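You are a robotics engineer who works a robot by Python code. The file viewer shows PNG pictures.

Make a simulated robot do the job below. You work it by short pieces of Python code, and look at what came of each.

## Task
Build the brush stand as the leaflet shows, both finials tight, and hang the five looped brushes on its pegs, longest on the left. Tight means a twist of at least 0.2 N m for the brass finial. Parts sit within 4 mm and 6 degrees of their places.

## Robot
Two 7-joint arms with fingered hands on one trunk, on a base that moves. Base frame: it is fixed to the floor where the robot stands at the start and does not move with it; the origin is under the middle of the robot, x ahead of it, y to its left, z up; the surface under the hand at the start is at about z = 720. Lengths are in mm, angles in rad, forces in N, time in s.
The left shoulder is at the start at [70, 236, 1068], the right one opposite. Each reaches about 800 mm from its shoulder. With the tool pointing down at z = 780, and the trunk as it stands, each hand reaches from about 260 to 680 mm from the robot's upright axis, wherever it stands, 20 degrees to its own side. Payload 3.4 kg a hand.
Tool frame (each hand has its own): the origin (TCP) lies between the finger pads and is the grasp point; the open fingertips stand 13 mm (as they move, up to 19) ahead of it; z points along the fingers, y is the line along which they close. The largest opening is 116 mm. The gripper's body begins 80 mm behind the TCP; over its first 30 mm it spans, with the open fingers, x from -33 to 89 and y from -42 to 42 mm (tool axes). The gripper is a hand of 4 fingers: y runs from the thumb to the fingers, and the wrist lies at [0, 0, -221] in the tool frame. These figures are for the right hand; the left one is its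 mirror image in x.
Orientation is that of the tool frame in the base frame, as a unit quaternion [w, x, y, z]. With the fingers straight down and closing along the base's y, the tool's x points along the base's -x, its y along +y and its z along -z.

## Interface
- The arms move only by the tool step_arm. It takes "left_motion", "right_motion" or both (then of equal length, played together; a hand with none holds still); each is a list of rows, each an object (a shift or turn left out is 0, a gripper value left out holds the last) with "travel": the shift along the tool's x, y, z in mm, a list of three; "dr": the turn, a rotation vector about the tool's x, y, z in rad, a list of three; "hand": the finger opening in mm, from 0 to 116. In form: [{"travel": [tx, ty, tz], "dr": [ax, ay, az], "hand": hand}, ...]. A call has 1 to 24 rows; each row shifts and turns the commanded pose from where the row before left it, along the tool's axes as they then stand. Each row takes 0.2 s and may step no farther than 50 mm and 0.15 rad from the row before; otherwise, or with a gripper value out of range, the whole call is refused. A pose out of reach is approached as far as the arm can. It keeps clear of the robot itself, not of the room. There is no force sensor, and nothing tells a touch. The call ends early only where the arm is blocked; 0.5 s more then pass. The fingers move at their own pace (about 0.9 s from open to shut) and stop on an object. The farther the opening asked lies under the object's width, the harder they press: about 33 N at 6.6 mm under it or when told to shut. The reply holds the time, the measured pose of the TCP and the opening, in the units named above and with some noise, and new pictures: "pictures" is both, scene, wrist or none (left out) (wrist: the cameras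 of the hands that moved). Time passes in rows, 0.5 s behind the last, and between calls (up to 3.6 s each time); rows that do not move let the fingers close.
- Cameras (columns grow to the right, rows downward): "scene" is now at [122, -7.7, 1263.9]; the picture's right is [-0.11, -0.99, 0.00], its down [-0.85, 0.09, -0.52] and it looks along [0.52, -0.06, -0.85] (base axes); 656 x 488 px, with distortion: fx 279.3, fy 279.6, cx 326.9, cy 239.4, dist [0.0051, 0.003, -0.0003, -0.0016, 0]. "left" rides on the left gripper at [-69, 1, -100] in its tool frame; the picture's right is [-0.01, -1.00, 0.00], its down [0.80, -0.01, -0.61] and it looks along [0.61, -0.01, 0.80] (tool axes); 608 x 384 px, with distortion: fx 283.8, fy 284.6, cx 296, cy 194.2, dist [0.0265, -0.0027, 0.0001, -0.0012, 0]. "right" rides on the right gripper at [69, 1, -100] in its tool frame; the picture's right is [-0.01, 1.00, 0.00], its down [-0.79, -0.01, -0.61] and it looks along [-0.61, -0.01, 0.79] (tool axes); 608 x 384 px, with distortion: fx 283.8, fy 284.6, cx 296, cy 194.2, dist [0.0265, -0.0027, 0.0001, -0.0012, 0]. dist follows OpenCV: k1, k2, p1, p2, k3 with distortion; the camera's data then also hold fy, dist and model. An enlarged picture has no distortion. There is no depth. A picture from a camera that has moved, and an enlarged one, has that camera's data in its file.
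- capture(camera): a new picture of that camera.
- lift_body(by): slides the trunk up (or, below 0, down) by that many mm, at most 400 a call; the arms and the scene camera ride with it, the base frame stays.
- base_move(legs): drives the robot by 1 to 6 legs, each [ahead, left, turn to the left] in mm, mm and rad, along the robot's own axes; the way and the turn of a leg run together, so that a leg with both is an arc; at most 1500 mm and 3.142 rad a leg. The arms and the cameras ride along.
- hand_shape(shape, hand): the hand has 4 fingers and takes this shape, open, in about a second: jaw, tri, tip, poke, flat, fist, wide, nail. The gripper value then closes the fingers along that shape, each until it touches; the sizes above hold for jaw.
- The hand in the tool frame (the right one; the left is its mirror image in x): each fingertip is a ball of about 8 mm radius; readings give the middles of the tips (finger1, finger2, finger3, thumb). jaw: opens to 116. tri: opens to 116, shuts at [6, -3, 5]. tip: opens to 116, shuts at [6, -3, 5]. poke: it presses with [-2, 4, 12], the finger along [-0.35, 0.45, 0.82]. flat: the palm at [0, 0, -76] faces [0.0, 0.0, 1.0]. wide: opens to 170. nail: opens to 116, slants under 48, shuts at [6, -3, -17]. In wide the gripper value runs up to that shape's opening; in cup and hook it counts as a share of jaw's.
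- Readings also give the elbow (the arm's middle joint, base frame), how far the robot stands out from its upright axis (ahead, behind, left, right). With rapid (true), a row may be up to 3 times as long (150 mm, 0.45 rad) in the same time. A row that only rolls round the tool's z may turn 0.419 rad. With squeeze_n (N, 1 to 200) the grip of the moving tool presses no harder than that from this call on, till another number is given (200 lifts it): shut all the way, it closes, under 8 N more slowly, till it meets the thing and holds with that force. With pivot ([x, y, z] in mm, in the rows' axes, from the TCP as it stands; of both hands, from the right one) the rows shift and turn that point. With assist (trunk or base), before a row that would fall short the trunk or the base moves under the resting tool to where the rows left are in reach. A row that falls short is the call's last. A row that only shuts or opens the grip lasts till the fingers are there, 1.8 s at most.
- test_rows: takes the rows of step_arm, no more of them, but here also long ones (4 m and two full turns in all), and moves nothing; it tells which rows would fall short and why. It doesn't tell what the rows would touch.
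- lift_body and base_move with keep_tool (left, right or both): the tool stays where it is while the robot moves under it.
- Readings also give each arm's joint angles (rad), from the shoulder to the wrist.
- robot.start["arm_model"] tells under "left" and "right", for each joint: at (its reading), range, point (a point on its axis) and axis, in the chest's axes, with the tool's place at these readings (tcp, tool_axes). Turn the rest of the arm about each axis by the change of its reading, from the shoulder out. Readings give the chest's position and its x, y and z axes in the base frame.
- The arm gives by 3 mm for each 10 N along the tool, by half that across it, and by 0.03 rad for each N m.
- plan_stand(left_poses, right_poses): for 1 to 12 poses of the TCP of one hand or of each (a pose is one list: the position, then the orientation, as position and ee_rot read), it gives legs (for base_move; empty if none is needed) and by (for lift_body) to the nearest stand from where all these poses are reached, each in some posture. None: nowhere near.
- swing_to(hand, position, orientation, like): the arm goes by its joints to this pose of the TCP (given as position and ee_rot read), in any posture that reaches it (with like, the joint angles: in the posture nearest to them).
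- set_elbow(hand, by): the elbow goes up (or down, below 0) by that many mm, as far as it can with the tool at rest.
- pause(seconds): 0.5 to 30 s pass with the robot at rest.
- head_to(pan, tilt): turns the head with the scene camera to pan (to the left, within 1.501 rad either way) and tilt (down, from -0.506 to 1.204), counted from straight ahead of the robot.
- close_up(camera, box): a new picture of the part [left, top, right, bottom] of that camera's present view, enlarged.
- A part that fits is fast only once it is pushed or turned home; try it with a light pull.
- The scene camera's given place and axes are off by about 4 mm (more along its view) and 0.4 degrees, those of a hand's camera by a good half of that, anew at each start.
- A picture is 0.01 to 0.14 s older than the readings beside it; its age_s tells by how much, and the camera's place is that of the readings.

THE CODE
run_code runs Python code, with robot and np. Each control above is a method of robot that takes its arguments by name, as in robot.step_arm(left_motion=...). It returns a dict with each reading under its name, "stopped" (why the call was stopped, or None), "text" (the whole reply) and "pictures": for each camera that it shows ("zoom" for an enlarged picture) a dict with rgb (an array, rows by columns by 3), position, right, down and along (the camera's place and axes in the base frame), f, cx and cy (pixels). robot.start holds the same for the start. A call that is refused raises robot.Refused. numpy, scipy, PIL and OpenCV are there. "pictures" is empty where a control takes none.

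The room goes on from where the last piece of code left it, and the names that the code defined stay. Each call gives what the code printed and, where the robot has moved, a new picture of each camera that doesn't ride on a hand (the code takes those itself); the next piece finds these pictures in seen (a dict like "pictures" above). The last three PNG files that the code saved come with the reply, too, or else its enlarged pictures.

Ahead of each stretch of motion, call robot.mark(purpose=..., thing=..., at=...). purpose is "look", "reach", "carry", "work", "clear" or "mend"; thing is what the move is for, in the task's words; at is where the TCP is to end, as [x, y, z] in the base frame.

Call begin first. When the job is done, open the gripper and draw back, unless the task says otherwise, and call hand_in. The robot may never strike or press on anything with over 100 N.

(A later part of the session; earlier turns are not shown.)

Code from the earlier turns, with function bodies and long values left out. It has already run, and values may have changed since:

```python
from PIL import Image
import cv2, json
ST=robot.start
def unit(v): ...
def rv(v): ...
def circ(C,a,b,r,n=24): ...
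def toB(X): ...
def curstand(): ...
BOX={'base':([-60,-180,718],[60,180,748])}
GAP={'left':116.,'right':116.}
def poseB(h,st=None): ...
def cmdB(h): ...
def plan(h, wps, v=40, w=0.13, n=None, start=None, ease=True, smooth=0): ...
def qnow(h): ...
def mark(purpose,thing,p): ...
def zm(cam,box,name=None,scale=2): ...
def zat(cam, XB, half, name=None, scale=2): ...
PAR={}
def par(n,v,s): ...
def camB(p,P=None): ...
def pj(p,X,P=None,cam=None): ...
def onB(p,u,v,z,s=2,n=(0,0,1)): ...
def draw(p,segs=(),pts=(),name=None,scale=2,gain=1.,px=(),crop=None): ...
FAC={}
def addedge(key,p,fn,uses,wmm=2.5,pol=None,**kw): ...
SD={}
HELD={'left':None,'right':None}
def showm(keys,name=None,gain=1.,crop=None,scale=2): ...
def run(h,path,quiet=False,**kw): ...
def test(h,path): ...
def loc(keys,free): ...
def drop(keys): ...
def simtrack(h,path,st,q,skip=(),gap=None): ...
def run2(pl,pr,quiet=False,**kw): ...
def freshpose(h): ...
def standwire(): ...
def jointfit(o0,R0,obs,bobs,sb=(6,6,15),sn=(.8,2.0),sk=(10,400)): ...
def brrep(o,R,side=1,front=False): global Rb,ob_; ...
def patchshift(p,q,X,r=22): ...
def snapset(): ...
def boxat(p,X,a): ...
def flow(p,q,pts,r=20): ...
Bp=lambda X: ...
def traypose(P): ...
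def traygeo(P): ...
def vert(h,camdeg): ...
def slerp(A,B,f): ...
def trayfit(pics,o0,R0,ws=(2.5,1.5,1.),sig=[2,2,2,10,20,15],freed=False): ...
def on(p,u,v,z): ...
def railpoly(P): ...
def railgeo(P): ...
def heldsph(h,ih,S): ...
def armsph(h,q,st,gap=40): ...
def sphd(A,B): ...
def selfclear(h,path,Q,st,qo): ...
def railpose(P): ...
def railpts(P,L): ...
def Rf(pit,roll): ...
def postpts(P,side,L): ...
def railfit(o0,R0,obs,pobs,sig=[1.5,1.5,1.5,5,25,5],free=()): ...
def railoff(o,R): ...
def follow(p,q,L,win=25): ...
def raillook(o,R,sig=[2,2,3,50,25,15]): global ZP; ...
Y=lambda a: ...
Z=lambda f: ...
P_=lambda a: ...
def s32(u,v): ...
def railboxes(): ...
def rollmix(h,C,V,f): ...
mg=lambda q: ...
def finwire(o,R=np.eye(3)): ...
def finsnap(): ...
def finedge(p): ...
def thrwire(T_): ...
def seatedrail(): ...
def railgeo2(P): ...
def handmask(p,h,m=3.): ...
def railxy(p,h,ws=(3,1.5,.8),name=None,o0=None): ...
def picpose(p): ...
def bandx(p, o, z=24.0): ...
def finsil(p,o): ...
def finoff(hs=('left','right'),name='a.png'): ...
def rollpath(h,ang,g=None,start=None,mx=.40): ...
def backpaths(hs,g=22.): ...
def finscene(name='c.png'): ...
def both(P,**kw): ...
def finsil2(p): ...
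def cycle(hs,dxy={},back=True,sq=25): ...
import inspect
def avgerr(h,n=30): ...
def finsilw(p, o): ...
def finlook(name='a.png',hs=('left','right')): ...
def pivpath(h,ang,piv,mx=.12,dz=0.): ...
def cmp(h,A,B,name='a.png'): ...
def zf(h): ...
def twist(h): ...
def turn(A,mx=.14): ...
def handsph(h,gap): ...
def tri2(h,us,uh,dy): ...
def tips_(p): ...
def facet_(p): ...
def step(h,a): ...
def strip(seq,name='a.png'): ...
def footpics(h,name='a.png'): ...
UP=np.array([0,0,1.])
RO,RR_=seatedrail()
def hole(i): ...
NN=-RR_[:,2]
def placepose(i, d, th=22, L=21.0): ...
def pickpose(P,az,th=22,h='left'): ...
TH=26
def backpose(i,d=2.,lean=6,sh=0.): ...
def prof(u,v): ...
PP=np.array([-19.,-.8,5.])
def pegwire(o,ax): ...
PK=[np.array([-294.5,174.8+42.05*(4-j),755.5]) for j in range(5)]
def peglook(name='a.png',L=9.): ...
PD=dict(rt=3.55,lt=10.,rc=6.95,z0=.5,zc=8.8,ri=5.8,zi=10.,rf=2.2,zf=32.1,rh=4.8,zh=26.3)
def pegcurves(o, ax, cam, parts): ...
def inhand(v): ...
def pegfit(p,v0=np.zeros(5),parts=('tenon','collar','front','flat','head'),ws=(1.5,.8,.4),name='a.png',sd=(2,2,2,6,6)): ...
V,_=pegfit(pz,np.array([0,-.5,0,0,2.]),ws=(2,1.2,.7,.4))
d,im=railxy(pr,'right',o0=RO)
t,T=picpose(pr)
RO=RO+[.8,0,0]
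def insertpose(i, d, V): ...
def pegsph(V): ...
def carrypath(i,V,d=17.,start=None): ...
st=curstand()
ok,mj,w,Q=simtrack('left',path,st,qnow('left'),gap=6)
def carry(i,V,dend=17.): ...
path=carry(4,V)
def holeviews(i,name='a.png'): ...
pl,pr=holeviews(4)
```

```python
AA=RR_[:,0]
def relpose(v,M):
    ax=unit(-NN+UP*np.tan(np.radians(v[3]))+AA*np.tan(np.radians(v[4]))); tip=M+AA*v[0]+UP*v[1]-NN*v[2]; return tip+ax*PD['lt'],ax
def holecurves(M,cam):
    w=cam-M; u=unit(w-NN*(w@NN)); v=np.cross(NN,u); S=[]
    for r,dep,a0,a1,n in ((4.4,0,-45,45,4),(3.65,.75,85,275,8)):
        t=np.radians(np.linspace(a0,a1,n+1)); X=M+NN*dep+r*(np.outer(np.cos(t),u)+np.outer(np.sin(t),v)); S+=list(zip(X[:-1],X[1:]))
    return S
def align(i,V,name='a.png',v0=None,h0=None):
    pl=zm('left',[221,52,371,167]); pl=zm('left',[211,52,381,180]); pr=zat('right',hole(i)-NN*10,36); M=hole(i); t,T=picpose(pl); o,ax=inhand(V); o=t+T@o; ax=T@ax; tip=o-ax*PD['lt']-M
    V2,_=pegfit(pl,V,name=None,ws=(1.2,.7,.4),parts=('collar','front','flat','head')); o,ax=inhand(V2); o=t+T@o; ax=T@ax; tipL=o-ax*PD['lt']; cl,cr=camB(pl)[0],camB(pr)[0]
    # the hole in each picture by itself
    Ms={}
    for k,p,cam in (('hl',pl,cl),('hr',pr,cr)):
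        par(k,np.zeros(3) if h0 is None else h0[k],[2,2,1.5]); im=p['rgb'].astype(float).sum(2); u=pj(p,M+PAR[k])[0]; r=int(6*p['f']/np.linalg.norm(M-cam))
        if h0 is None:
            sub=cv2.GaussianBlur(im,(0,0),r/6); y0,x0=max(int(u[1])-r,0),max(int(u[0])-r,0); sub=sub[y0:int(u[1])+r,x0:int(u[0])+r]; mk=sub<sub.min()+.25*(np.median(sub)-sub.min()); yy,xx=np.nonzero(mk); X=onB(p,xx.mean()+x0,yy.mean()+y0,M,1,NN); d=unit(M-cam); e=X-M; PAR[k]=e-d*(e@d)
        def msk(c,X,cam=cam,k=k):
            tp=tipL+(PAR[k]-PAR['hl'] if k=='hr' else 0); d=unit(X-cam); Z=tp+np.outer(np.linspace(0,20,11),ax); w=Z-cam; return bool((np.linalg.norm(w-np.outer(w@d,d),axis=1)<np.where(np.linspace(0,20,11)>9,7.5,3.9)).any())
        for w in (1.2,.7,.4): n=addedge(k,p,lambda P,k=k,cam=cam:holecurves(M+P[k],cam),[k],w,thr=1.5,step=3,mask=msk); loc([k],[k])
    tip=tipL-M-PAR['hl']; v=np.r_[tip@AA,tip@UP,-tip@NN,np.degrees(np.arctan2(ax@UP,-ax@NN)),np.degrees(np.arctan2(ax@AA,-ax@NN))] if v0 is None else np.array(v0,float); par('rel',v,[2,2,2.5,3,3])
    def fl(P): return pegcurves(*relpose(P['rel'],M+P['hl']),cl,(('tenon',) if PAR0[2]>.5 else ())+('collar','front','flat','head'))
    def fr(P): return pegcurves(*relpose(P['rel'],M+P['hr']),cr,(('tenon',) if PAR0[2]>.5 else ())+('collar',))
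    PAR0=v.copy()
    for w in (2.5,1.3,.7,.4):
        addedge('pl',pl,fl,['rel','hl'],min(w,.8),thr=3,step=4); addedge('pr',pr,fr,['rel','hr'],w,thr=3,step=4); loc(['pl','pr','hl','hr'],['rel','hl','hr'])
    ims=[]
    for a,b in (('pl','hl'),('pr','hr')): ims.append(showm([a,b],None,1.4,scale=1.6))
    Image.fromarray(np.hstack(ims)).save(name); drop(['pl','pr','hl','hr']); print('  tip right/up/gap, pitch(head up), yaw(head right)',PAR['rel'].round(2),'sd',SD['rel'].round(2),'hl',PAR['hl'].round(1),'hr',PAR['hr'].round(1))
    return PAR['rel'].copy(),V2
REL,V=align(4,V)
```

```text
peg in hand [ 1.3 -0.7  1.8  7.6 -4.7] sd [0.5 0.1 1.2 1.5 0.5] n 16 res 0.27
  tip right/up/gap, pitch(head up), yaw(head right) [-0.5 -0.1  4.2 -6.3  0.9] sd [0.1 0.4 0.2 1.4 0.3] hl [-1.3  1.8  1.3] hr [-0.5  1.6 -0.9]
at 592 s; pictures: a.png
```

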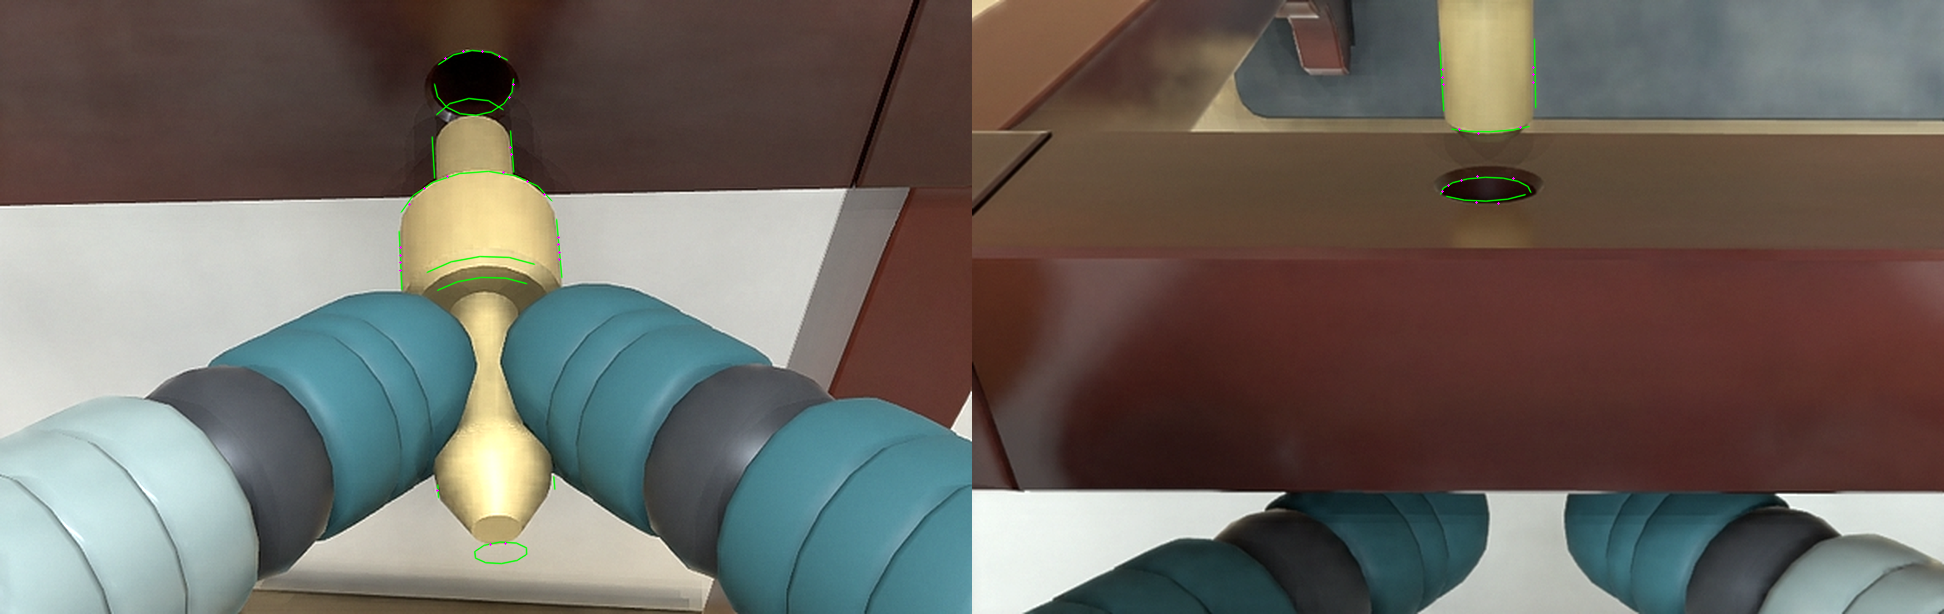

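```python
def gradimg(p):
    if 'gm' not in p:
        im=cv2.GaussianBlur(p['rgb'].astype(np.float32),(0,0),1.); p['gx']=cv2.Sobel(im,cv2.CV_32F,1,0)/8; p['gy']=cv2.Sobel(im,cv2.CV_32F,0,1)/8; p['gm']=1
    return p['gx'],p['gy']
def escore(p,S,cam,cl=6.):
    gx,gy=gradimg(p); S=np.array(S); a=pj(p,S[:,0],cam=cam); b=pj(p,S[:,1],cam=cam); d=b-a; L=np.linalg.norm(d,axis=1); n=np.c_[-d[:,1],d[:,0]]/L[:,None]; tot=0
    for f in (.17,.5,.83):
        u=np.round(a+f*d).astype(int); ok=(u[:,0]>=0)&(u[:,0]<gx.shape[1])&(u[:,1]>=0)&(u[:,1]<gx.shape[0]); u=u[ok]
        g=gx[u[:,1],u[:,0]]*n[ok,:1]+gy[u[:,1],u[:,0]]*n[ok,1:]; tot+=np.minimum(np.linalg.norm(g,axis=1),cl).sum()
    return tot/3/len(S)
def search(f,v0,sd,N=250,it=9,seed=0):
    rg=np.random.default_rng(seed); mu=np.array(v0,float); sd=np.array(sd,float); E=[mu]
    for _ in range(it):
        Vs=np.vstack([E,mu+sd*rg.standard_normal((N//2,len(mu))),np.array(E)[rg.integers(len(E),size=N//2)]+.35*sd*rg.standard_normal((N//2,len(mu)))]); s=np.array([f(v) for v in Vs]); k=np.argsort(-s)[:N//12]; E=Vs[k]; mu=E.mean(0); sd=.6*E.std(0)+.35*sd
    return E[0],s[k[0]]
def pegfit2(p,v0,name='a.png',parts=('tenon','collar','front','flat','head')):
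    t,T=picpose(p); cam=camB(p)
    def f(v): o,ax=inhand(v); return escore(p,pegcurves(t+T@o,T@ax,cam[0],parts),cam)
    v,s=max((search(f,v0,[.8,.5,.8,8,2.5],seed=k) for k in range(2)),key=lambda x:x[1]); print('  coarse',v.round(1),round(s,2))
    return pegfit(p,v,parts,(.6,.4),name,sd=(1.5,1.5,1.5,6,6))
pl=zm('left',[211,52,381,180]); V,_=pegfit2(pl,np.array([1.2,-.9,1.4,0,-3.]))
```

```text
coarse [ 0.9 -0.5  3.1  1.4 -3.6] 5.54
  peg in hand [ 0.7 -0.5  2.9  1.  -3.5] sd [0.2 0.1 0.5 0.4 0.2] n 37 res 0.22
at 592 s; pictures: a.png
```

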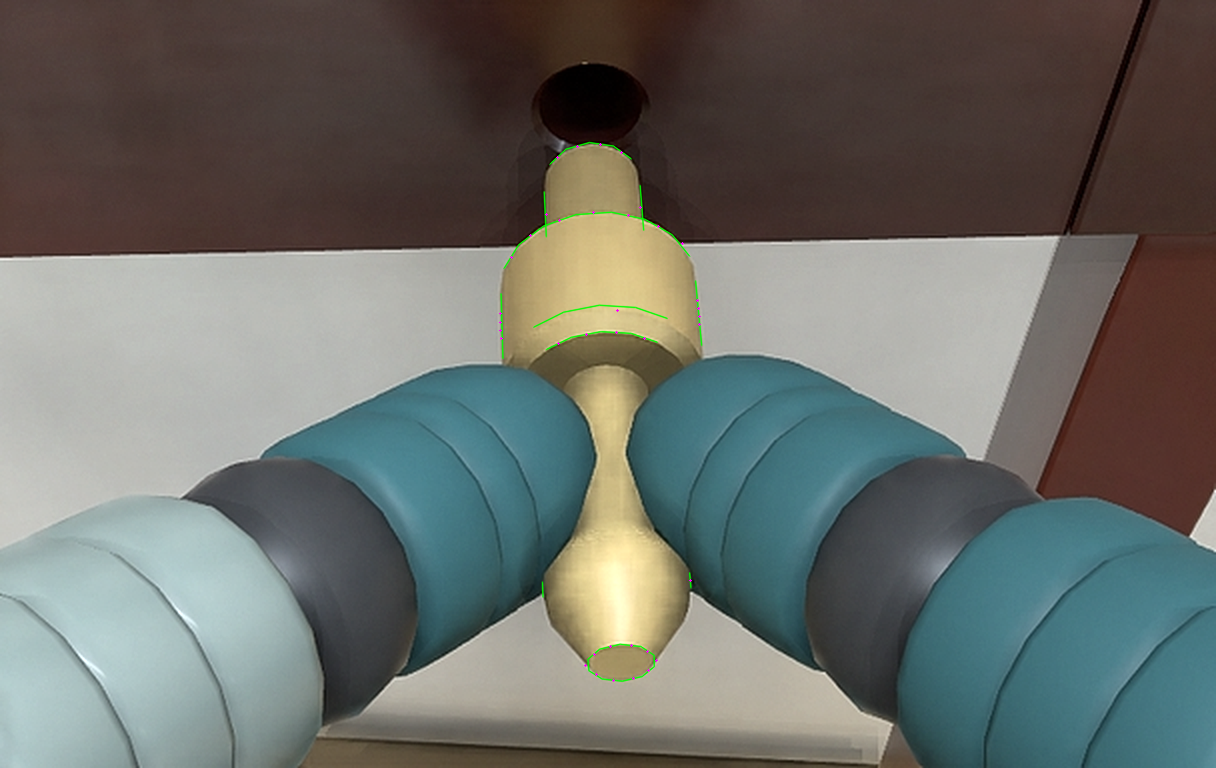

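```python
src=inspect.getsource(align).replace("pl=zm('left',[221,52,371,167]); ","").replace("V2,_=pegfit(pl,V,name=None,ws=(1.2,.7,.4),parts=('collar','front','flat','head'))","V2,_=pegfit2(pl,V,None,PARTS)").replace("def align(i,V,name='a.png',v0=None,h0=None):","def align(i,V,name='a.png',v0=None,h0=None,PARTS=('tenon','collar','front','flat','head')):")
exec(src); ALIGN_SRC=src
REL,V=align(4,V)
```

```text
coarse [ 1.2 -0.4  3.7  1.6 -3.8] 5.57
  peg in hand [ 0.7 -0.5  2.9  1.1 -3.5] sd [0.2 0.1 0.6 0.4 0.2] n 29 res 0.21
  tip right/up/gap, pitch(head up), yaw(head right) [-0.3 -2.8  3.8  1.5  0.1] sd [0.1 0.2 0.1 0.4 0.2] hl [-0.9  1.8  1. ] hr [-0.8  1.7  0.2]
at 592 s; pictures: a.png
```

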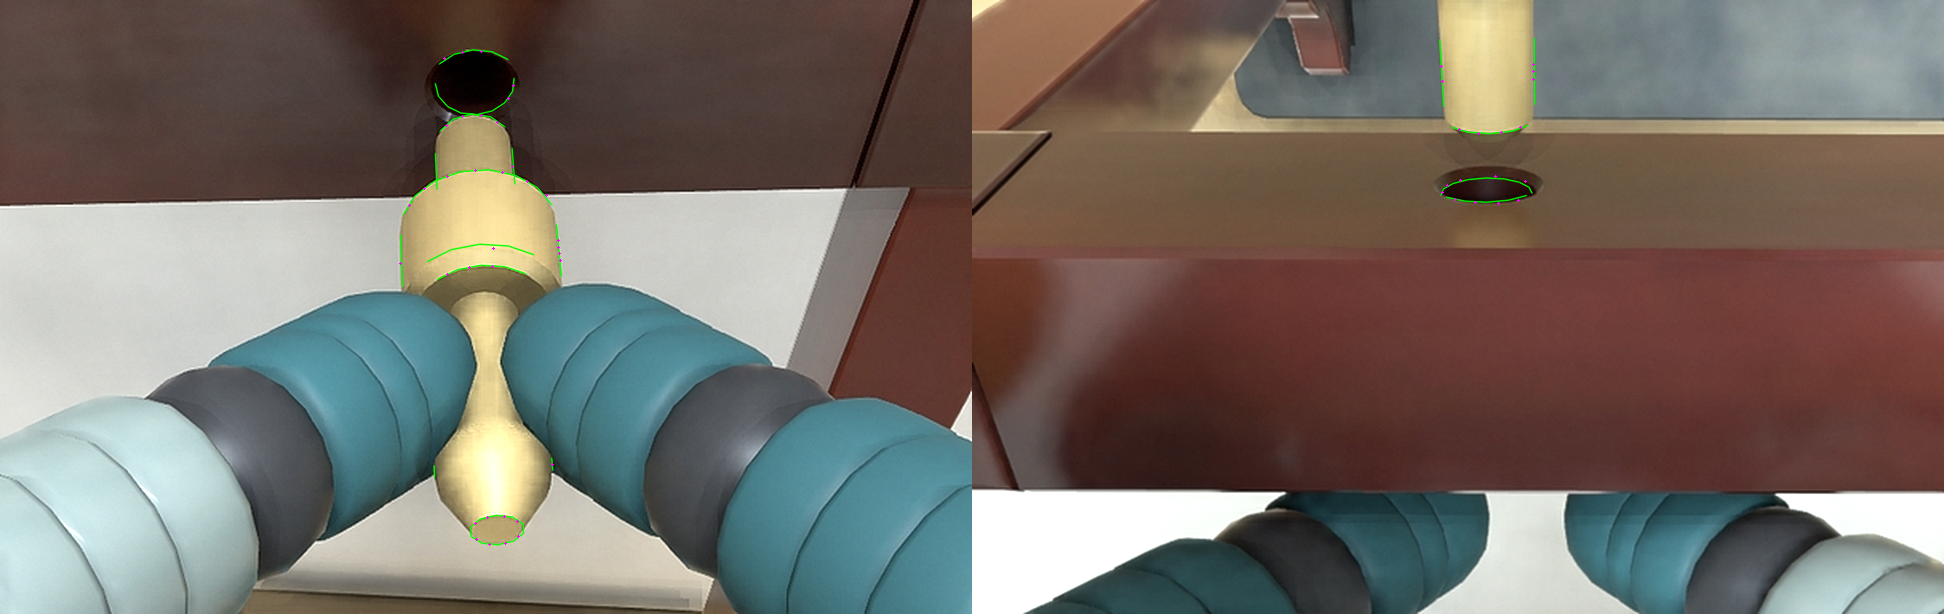

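```python
def nudge(rel,adv,n=2,h='left',**kw):
    c,C=cmdB(h); d=-AA*rel[0]-UP*rel[1]; run(h,[[c+d*min(1,(k+1)/max(n-1,1))+NN*adv*(k+1)/n,C,GAP[h]] for k in range(n)],**kw)
nudge(REL,1.8); REL,V=align(4,V)
```

```text
left t 593.2 at [ -36.8 -101.9 1016.5] err [ 2.6  0.8 -1.6] rot err mrad [ 0.9 -1.7 -3.8] gap 0.0 q [1.12, -0.12, -1.92, 1.47, 0.1, -1.6, -2.77] elb [-214.  176. 1228.] chest z 1352.8
  coarse [ 1.6 -0.2  3.3  0.5 -0.9] 5.58
  peg in hand [ 1.2 -0.2  2.8  0.2 -1. ] sd [0.2 0.1 0.5 0.4 0.2] n 29 res 0.13
Traceback (most recent call last):
  File "code338", line 3, in <module>
    nudge(REL,1.8); REL,V=align(4,V)
                          ~~~~~^^^^^
  File "code65", line 6, in loc
    def loc(keys,free): return solve(free=free,keys=keys,it=10)
                               ~~~~~^^^^^^^^^^^^^^^^^^^^^^^^^^^
  File "code24", line 100, in solve
    return np.median(np.abs(np.concatenate(tot)))
                            ~~~~~~~~~~~~~~^^^^^
ValueError: need at least one array to concatenate
at 593 s; pictures: scene, 1632_zoom.png, 1634_zoom.png
```

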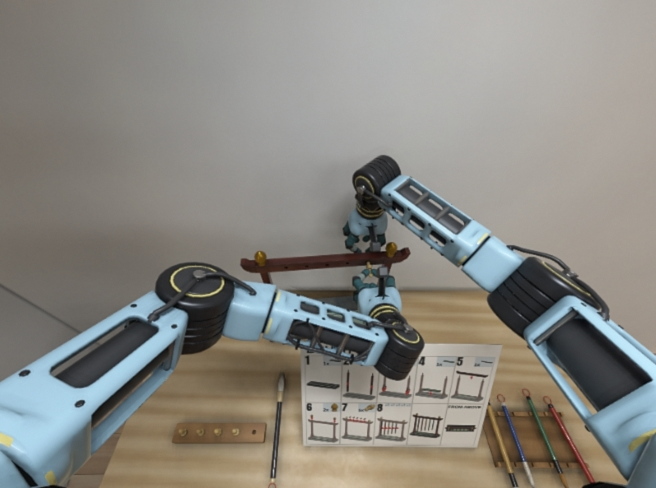

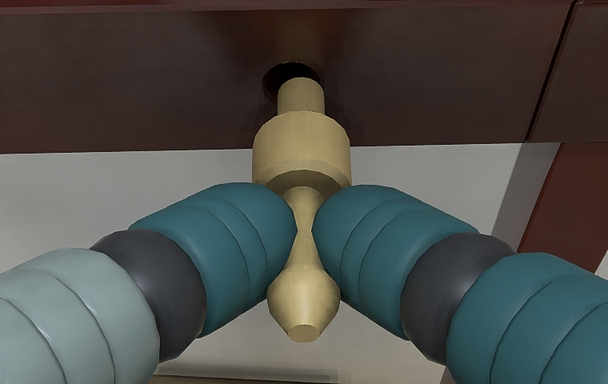

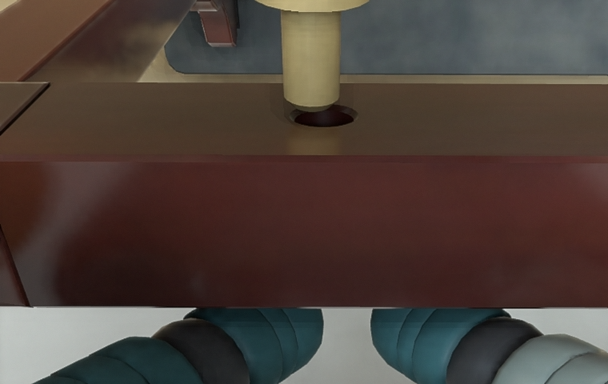

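```python
def align(i,V,name='a.png',PARTS=('tenon','collar','front','flat','head')):
    for k in ('pl','pr','hl','hr'):
        if k in FAC: drop([k])
    pl=zm('left',[211,52,381,180]); pr=zat('right',hole(i)-NN*10,36); M=hole(i); t,T=picpose(pl)
    V2,_=pegfit2(pl,V,None,PARTS); o,ax=inhand(V2); o=t+T@o; ax=T@ax; tipL=o-ax*PD['lt']; CL,CR=camB(pl),camB(pr); cl,cr=CL[0],CR[0]
    zs=np.linspace(-.5,20,12); rs=np.where(zs>9,7.4,3.9)
    def hidden(X,cam,tp):
        d=unit(X-cam); w=tp+np.outer(zs,ax)-cam; return bool((np.linalg.norm(w-np.outer(w@d,d),axis=1)<rs).any())
    for k,p,C_ in (('hl',pl,CL),('hr',pr,CR)):
        cam=C_[0]; d=unit(M-cam); e1=AA; e2=np.cross(d,AA); g=cv2.GaussianBlur(p['rgb'].astype(np.float32).mean(2),(0,0),1); peg=cv2.dilate((g>70).astype(np.uint8)&(p['rgb'][...,1]>1.25*p['rgb'][...,2])&(p['rgb'][...,1]>75),np.ones((7,7),np.uint8))>0
        th=np.linspace(0,2*np.pi,36,endpoint=False); ring=np.outer(np.cos(th),AA)+np.outer(np.sin(th),UP); bst=(-1e9,None)
        for a in np.arange(-4,4.01,.25):
            for b in np.arange(-4,4.01,.25):
                X=M+e1*a+e2*b; ui=np.round(pj(p,X+3.2*ring+NN*.4,cam=C_)).astype(int); uo=np.round(pj(p,X+4.9*ring,cam=C_)).astype(int)
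                if ui.min()<0 or uo.min()<0: continue
                ok=~peg[ui[:,1],ui[:,0]]&~peg[uo[:,1],uo[:,0]]; s=np.log((g[uo[ok,1],uo[ok,0]]+4)/(g[ui[ok,1],ui[ok,0]]+4)).clip(-1,1).sum()
                if s>bst[0]: bst=(s,e1*a+e2*b)
        par(k,bst[1],[1.5,1.5,1.2]); msk=lambda c,X,peg=peg:bool(peg[int(c[1]),int(c[0])])
        for w in (.6,.4):
            n=addedge(k,p,lambda P,k=k,cam=cam:holecurves(M+P[k],cam),[k],w,thr=1.,step=3,mask=msk)
            if n>2: loc([k],[k])
    tip=tipL-M-PAR['hl']; v=np.r_[tip@AA,tip@UP,-tip@NN,np.degrees(np.arctan2(ax@UP,-ax@NN)),np.degrees(np.arctan2(ax@AA,-ax@NN))]; par('rel',v,[2,2,2.5,3,3]); ten=('tenon',) if 'tenon' in PARTS else ()
    def fl(P): return pegcurves(*relpose(P['rel'],M+P['hl']),cl,PARTS)
    def fr(P): return pegcurves(*relpose(P['rel'],M+P['hr']),cr,ten+('collar',))
    for w in (2.,1.2,.7,.4):
        addedge('pl',pl,fl,['rel','hl'],min(w,.7),thr=3,step=4); addedge('pr',pr,fr,['rel','hr'],w,thr=3,step=4); loc(['pl','pr','hl','hr'],['rel','hl','hr'])
    Image.fromarray(np.hstack([showm([a,b],None,1.4,scale=1.6) for a,b in (('pl','hl'),('pr','hr'))])).save(name); drop(['pl','pr','hl','hr']); print('  tip right/up/gap, pitch(head up), yaw(head right)',PAR['rel'].round(2),'sd',SD['rel'].round(2),'hl',PAR['hl'].round(1),'hr',PAR['hr'].round(1),'tips',ST['left_fingertips'][::3])
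    return PAR['rel'].copy(),V2
REL,V=align(4,V)
```

```text
coarse [ 1.6 -0.2  3.3  0.7 -0.9] 5.61
  peg in hand [ 1.2 -0.2  2.9  0.3 -1. ] sd [0.2 0.1 0.5 0.4 0.2] n 33 res 0.16
  tip right/up/gap, pitch(head up), yaw(head right) [ 1.3  0.5  2.3  2.2 -2. ] sd [0.2 0.3 0.1 0.4 0.2] hl [-0.3  1.7  1.2] hr [-1.   1.9  0.9] tips [[-19.1, 6.5, 3.6], [-18.1, -9.0, 3.8]]
at 593 s; pictures: a.png
```

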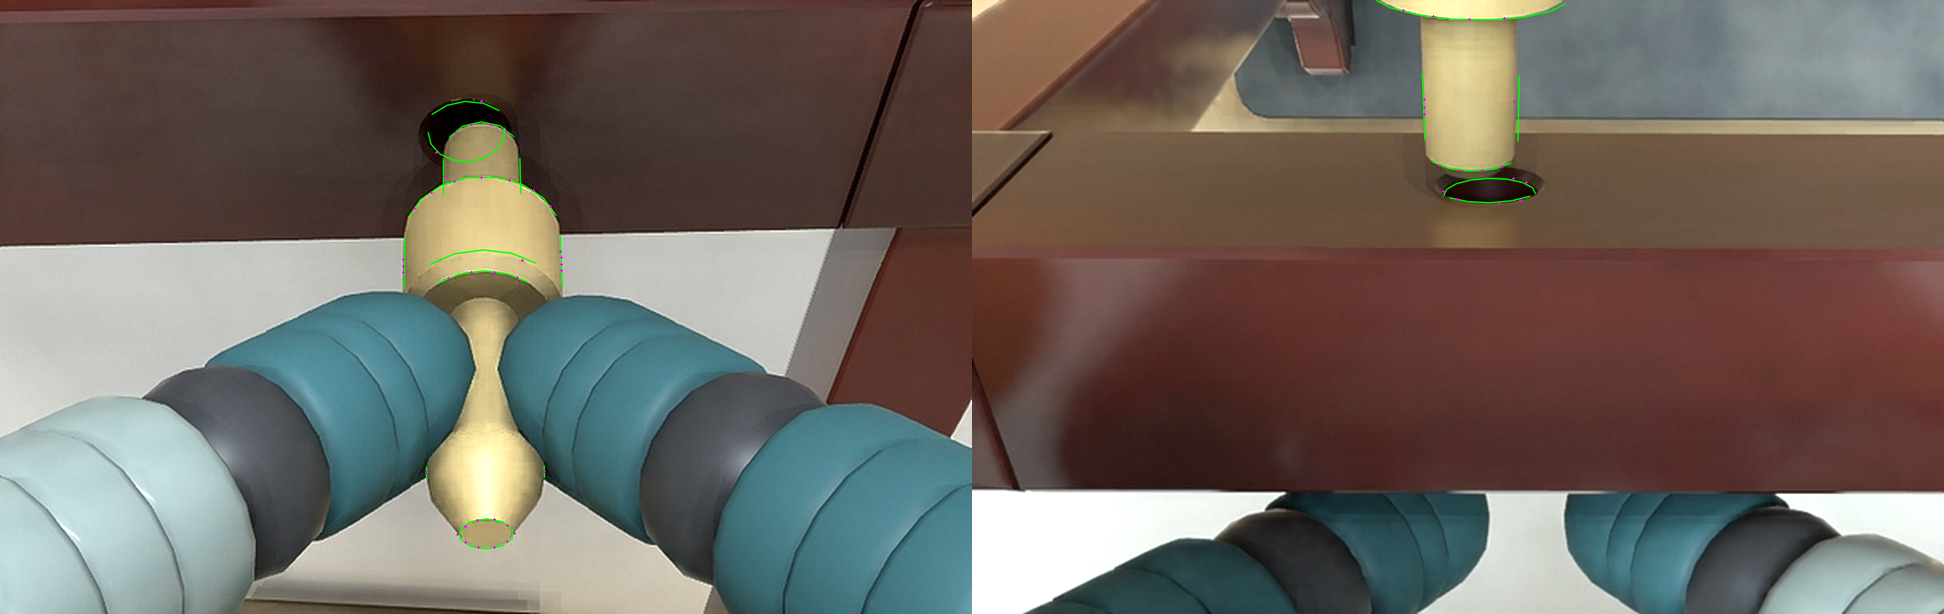

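```python
c,C=cmdB('left'); d=-AA*1.3-UP*.3; run('left',[[c+d,C,0.],[c+d+NN*2.5,C,0.],[c+d+NN*6.5,C,0.]])
def holeviews(i,name='a.png'):
    pl=zm('left',[211,52,381,180]); pr=zat('right',hole(i)-NN*10,36)
    Image.fromarray(np.hstack([draw(pl,scale=1.6,gain=1.4),draw(pr,scale=1.6,gain=1.5)])).save(name); print(ST['left_fingertips'][::3]); return pl,pr
pl,pr=holeviews(4)
```

```text
left t 594.4 at [ -30.3 -100.3 1017.4] err [ 2.7  0.5 -0.4] rot err mrad [ 1.6 -1.7 -1.1] gap 0.0 q [1.13, -0.11, -1.92, 1.45, 0.1, -1.58, -2.78] elb [-214.  176. 1230.] chest z 1352.8
[[-19.1, 6.5, 3.6], [-19.4, -8.6, 3.6]]
at 594 s; pictures: scene, a.png
```

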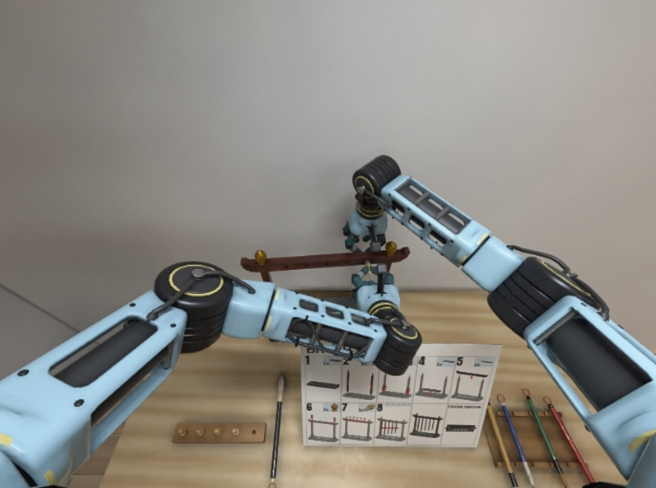

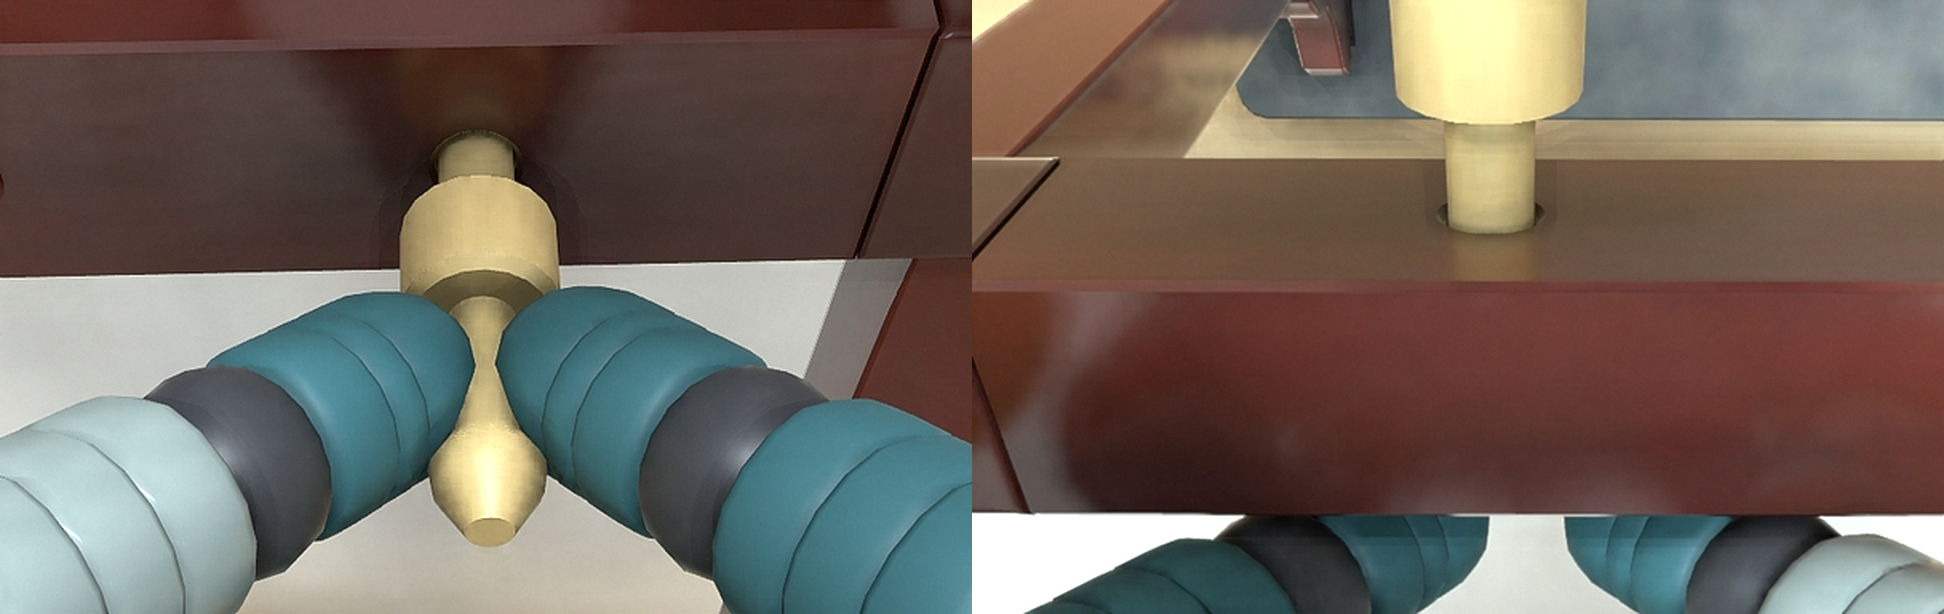

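```python
mark('work','first peg',insertpose(4,0,V)[0]); c,C=cmdB('left'); run('left',[[c+NN*k,C,0.] for k in (3,6,8)]); pl,pr=holeviews(4); print(toB(ST['right_position']))
```

```text
left t 595.6 at [ -24.3 -100.1 1017.8] err [ 0.8 -0.   0. ] rot err mrad [ 0.9 -1.7 -3.8] gap 0.0 q [1.13, -0.11, -1.92, 1.44, 0.1, -1.56, -2.78] elb [-217.  179. 1230.] chest z 1352.5
[[-19.1, 6.5, 3.6], [-19.4, -8.6, 3.6]]
[  58.1  -92.8 1032.9]
at 596 s; pictures: scene, a.png
```

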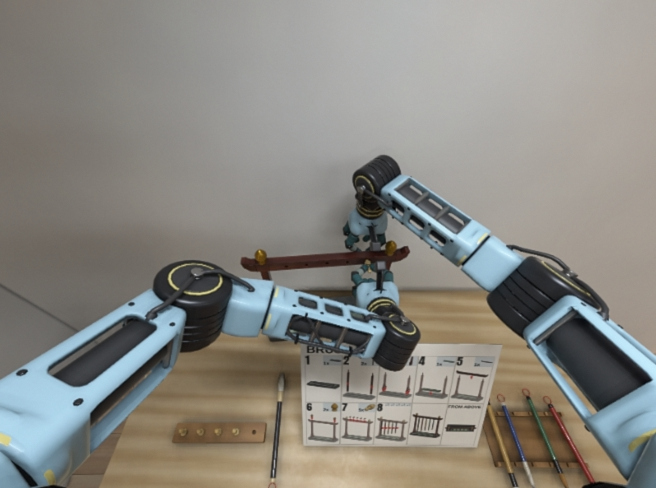

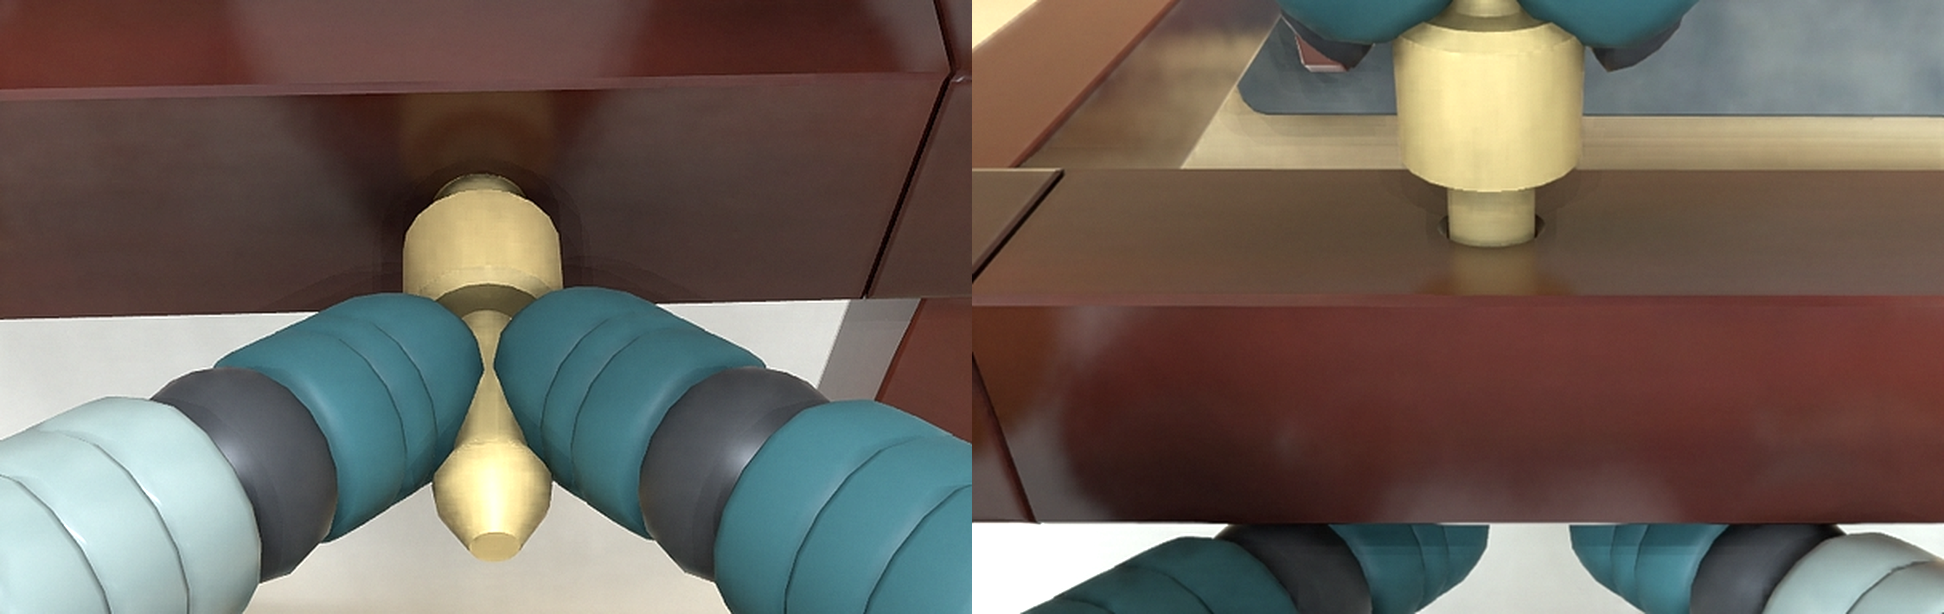

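```python
c,C=cmdB('left'); run('left',[[c+NN*k,C,0.] for k in (3.5,7,9.5)]); pl,pr=holeviews(4); print(toB(ST['right_position']))
```

```text
left t 596.8 at [ -16.5  -99.7 1016.4] err [-0.9 -0.6 -1.4] rot err mrad [ 0.9 -1.7 -3.8] gap 0.4 q [1.14, -0.11, -1.91, 1.42, 0.1, -1.54, -2.79] elb [-214.  179. 1230.] chest z 1352.5
[[-19.1, 6.5, 3.6], [-19.4, -8.6, 3.6]]
[  58.1  -90.5 1033.4]
at 597 s; pictures: scene, a.png
```

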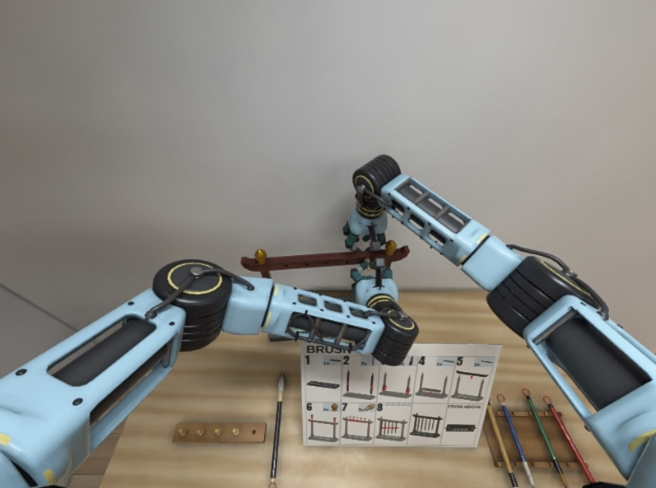

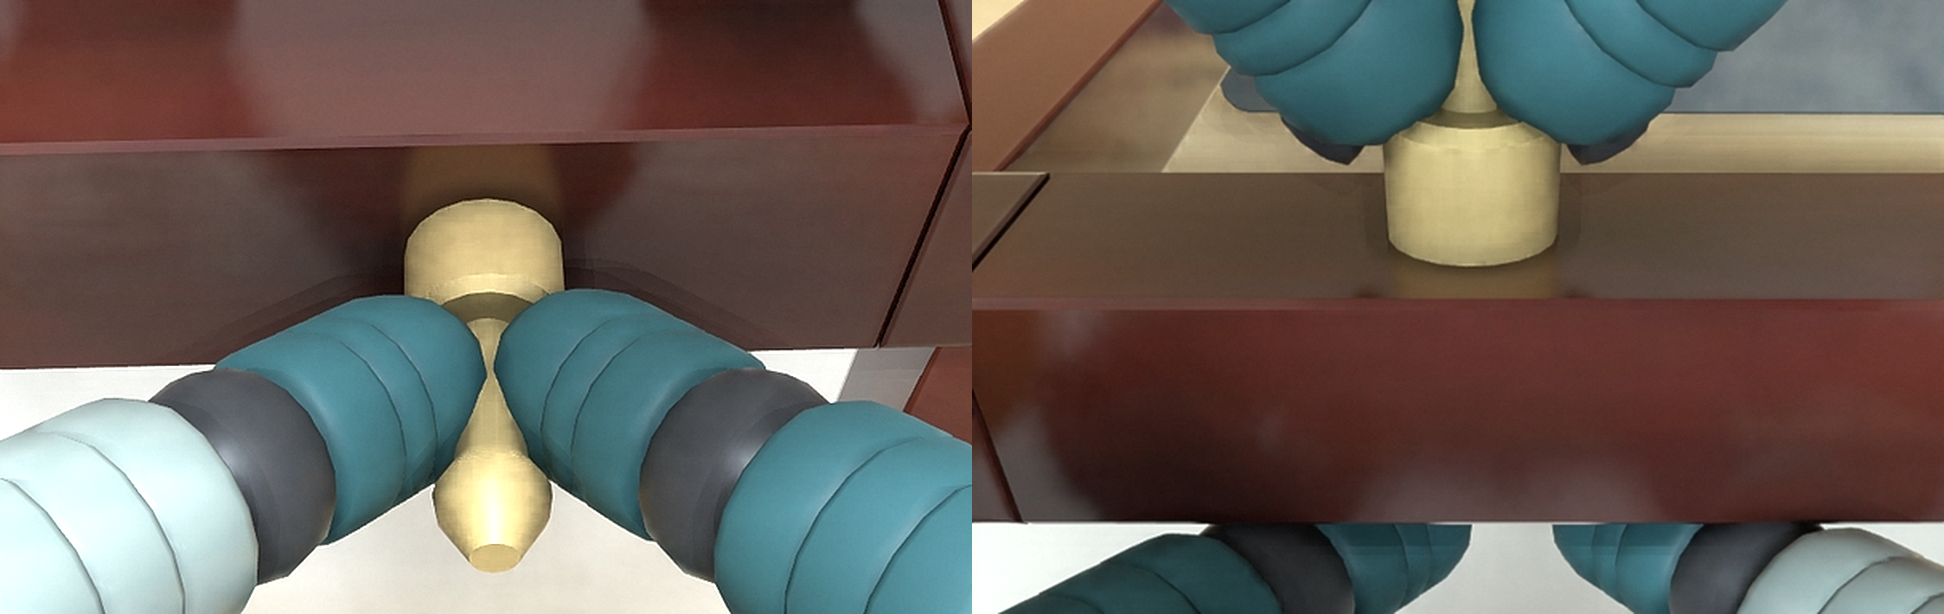

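```python
c,C=cmdB('left'); run('left',[[c-NN*k,C,0.] for k in (5,11,15)]); pl,pr=holeviews(4); print(toB(ST['right_position']))
```

```text
left t 598.0 at [ -28.4 -100.7 1016.6] err [ 2.2 -0.1 -1.2] rot err mrad [ 1.   1.  -3.9] gap 0.1 q [1.13, -0.11, -1.92, 1.45, 0.1, -1.57, -2.78] elb [-212.  177. 1229.] chest z 1351.7
[[-19.6, 8.3, 4.8], [-19.4, -8.6, 3.6]]
[  56.8  -90.8 1033. ]
at 598 s; pictures: scene, a.png
```

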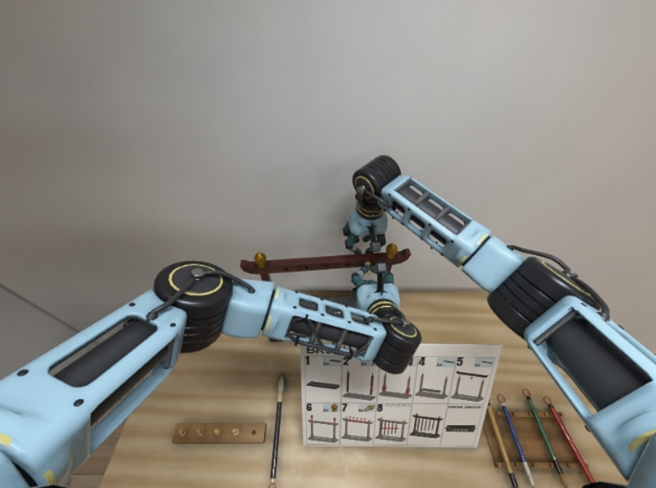

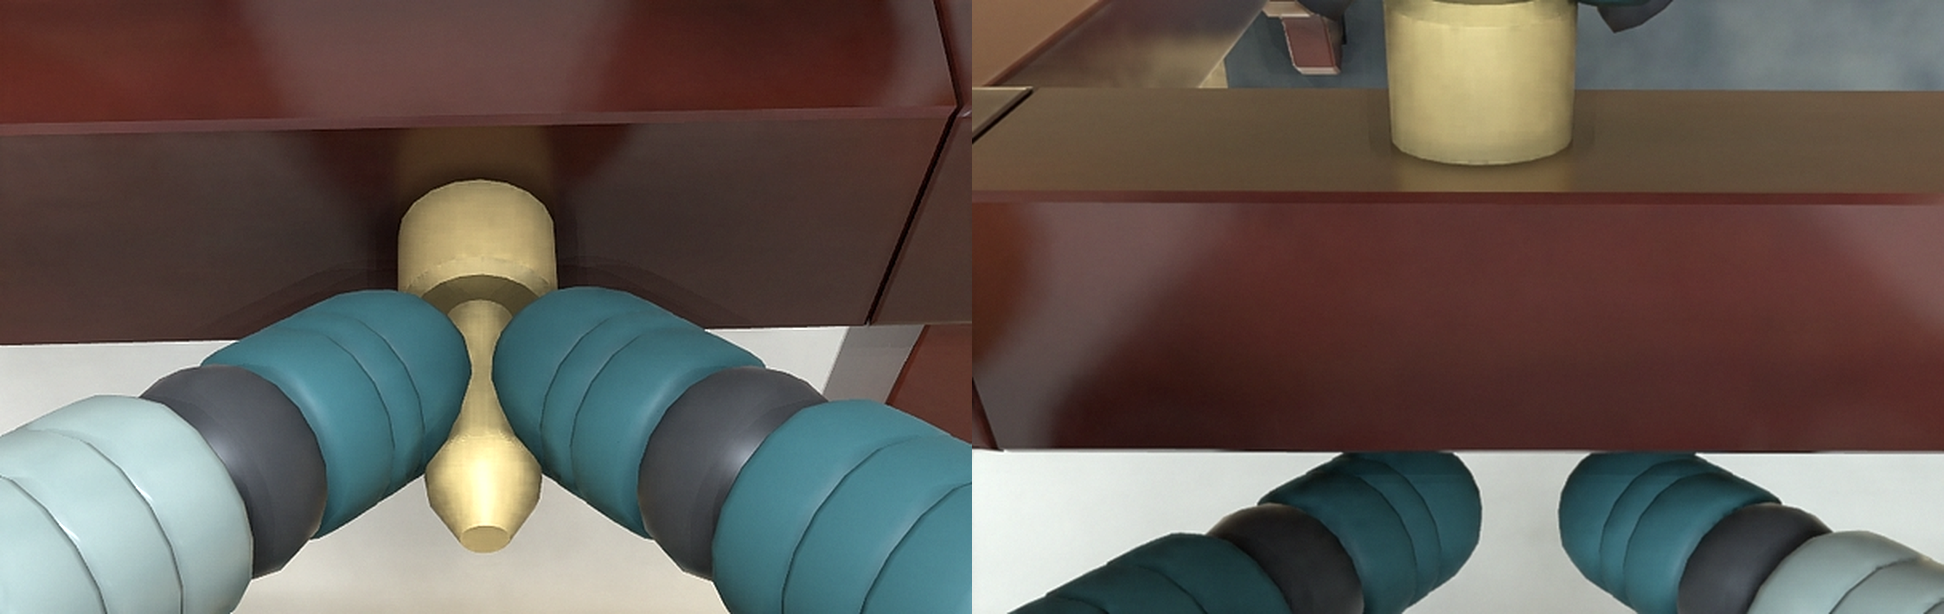

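```python
PKC=lambda j:np.array([-298.6,157.9+42.05*(4-j),761.2]); RPK=pickpose(PK[4],80,TH)[1]
def pegbox(i): X=np.array([hole(i),hole(i)-NN*32]); BOX['peg%d'%i]=(X.min(0)-[0,7,7],X.max(0)+[0,7,7])
def tonext(i,j,lean2=0.,back=3.,dpk=np.zeros(3)):
    # let go of the peg in hole i, go to peg j in the holder; the right hand goes to hole i-1
    pegbox(i); HELD['left']=None; c,C=cmdB('left'); c1=c+NN*back; GAP['left']=24.; p=PKC(j)+dpk; pe=c-NN*32+[0,6,8]; y=max(c[1]+25,135)
    PL=[[c1,C,24.],[c1,C,24.],[c-NN*8,C,24.]]+plan('left',[(pe,C,24.),(np.r_[pe[0]-30,y,1045],slerp(C,RPK,.12),24.),(np.r_[(p[0]+pe[0]-20)/2-20,(p[1]+y)/2,960],slerp(C,RPK,.58),24.),(p+[0,3,60],RPK,24.),(p+[0,1,22],RPK,24.)],v=42,smooth=2,start=(c-NN*8,C),ease=False)+[[p+[0,.4,8],RPK,24.],[p,RPK,24.]]; GAP['left']=0.
    ok,mj,w,Q=simtrack('left',PL,curstand(),qnow('left'),skip=('peg%d'%i,'table')); print(len(PL),ok,mj,w); assert ok and w.get('leaf',(99,))[0]>12
    c,C=cmdB('right'); pb,Rb2=backpose2(i-1,lean2); PR=[[c,C,8.]]*5+plan('right',[((c+pb)/2+NN*3,slerp(C,Rb2,.5),8.),(pb,Rb2,8.)],v=18,smooth=1,start=(c,C))
    ok,mj,w,Q=simtrack('right',PR,curstand(),qnow('right')); print(len(PR),ok,mj,w); assert ok and w.get('wall',(99,))[0]>6
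    mark('reach','next peg',p); run2(PL,PR)
def backpose2(i,lean2=0.,d=5.):
    p,R=backpose(i,d-.8,7,sh=(5 if i==0 else 0)); P=p+R@[19,0,5]; R=rv(NN*np.radians(lean2))@R; return P-R@[19,0,5],R
print(backpose2(3,10)[1][:,2],backpose2(3)[0],cmdB('right')[0])
tonext(4,3); pz=peglook(L=11.5)
```

```text
[ 0.1  0.2 -1. ] [  52.3  -47.6 1035.2] [  56.5  -90.4 1035.2]
26 True 0.08 {'leaf': (32, 'hand', 2), 'postR': (25, 'hand', 0), 'rail1': (10, 'hand', 0), 'rail2': (4, 'hand', 0), 'finR': (24, 'hand', 0)}
9 True 0.4 {'wall': (10, 'hand', 5), 'postR': (19, 'hand', 0), 'rail1': (-2, 'hand', 0), 'rail2': (0, 'hand', 8), 'rail3': (23, 'hand', 8), 'finR': (8, 'hand', 0), 'peg4': (25, 'hand', 0)}
left t 604.9 at [-294.4  203.3  760.8] err [ 4.2  3.3 -0.4] rot err mrad [-1.   1.1 -2.8] gap 24.6 q [0.74, 0.99, -2.0, 1.66, 1.38, -0.3, -2.72] elb [-345.  447. 1218.] chest z 1352.8
right t 604.9 at [  53.6  -46.1 1032.6] err [ 1.2  1.4 -2.6] rot err mrad [-3.5 -0.6  0.1] gap 7.5 q [1.08, 0.14, -1.07, 1.1, -2.28, 1.59, 2.27] elb [-207. -251. 1235.] chest z 1352.8
at 605 s; pictures: scene, a.png
```

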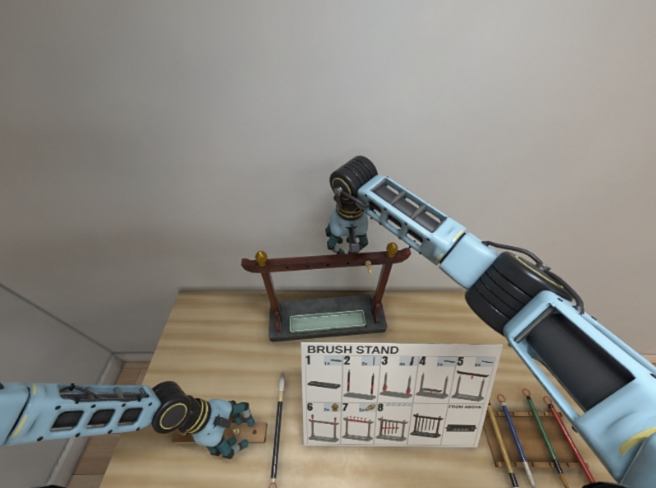

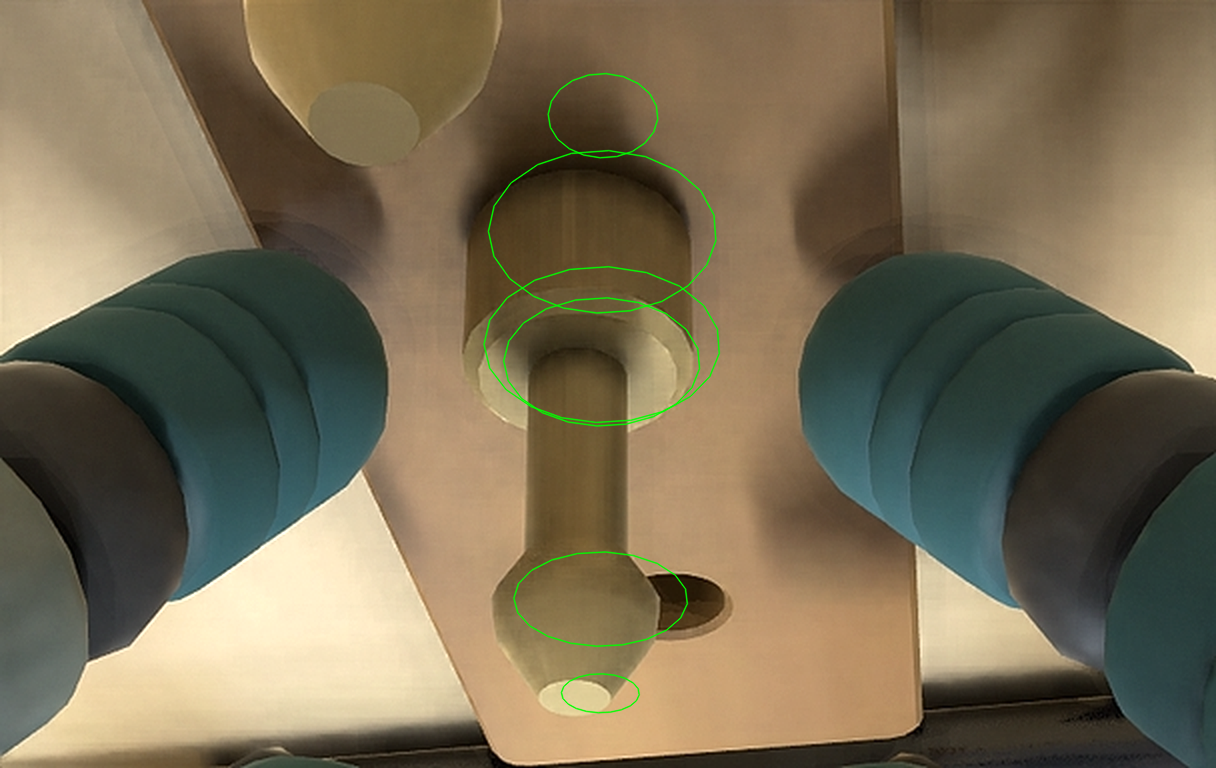

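```python
def pickoff(name='a.png'):
    p=zm('left',[206,80,386,194]); t,T=picpose(p); P=t+T@PP; cam=camB(p); parts=('collar','front','flat','head')
    v,s=search(lambda v:escore(p,pegcurves(P+v,UP,cam[0],parts),cam),[0,0,-11.5],[1.5,1.5,1.2]); par('pk',v,[2,2,1.5])
    for w in (.6,.4): addedge('pk',p,lambda Q:pegcurves(P+Q['pk'],UP,cam[0],parts),['pk'],w,thr=2,step=4); loc(['pk'],['pk'])
    showm(['pk'],name,1.2,scale=1.5); drop(['pk']); d=PAR['pk'].copy(); print('  seat - pinch',d.round(2),SD['pk'].round(2),'score',round(s,2)); return d
d=pickoff()
```

```text
seat - pinch [ -1.7  -1.1 -11.8] [0.1 0.3 0.2] score 4.58
at 605 s; pictures: a.png
```

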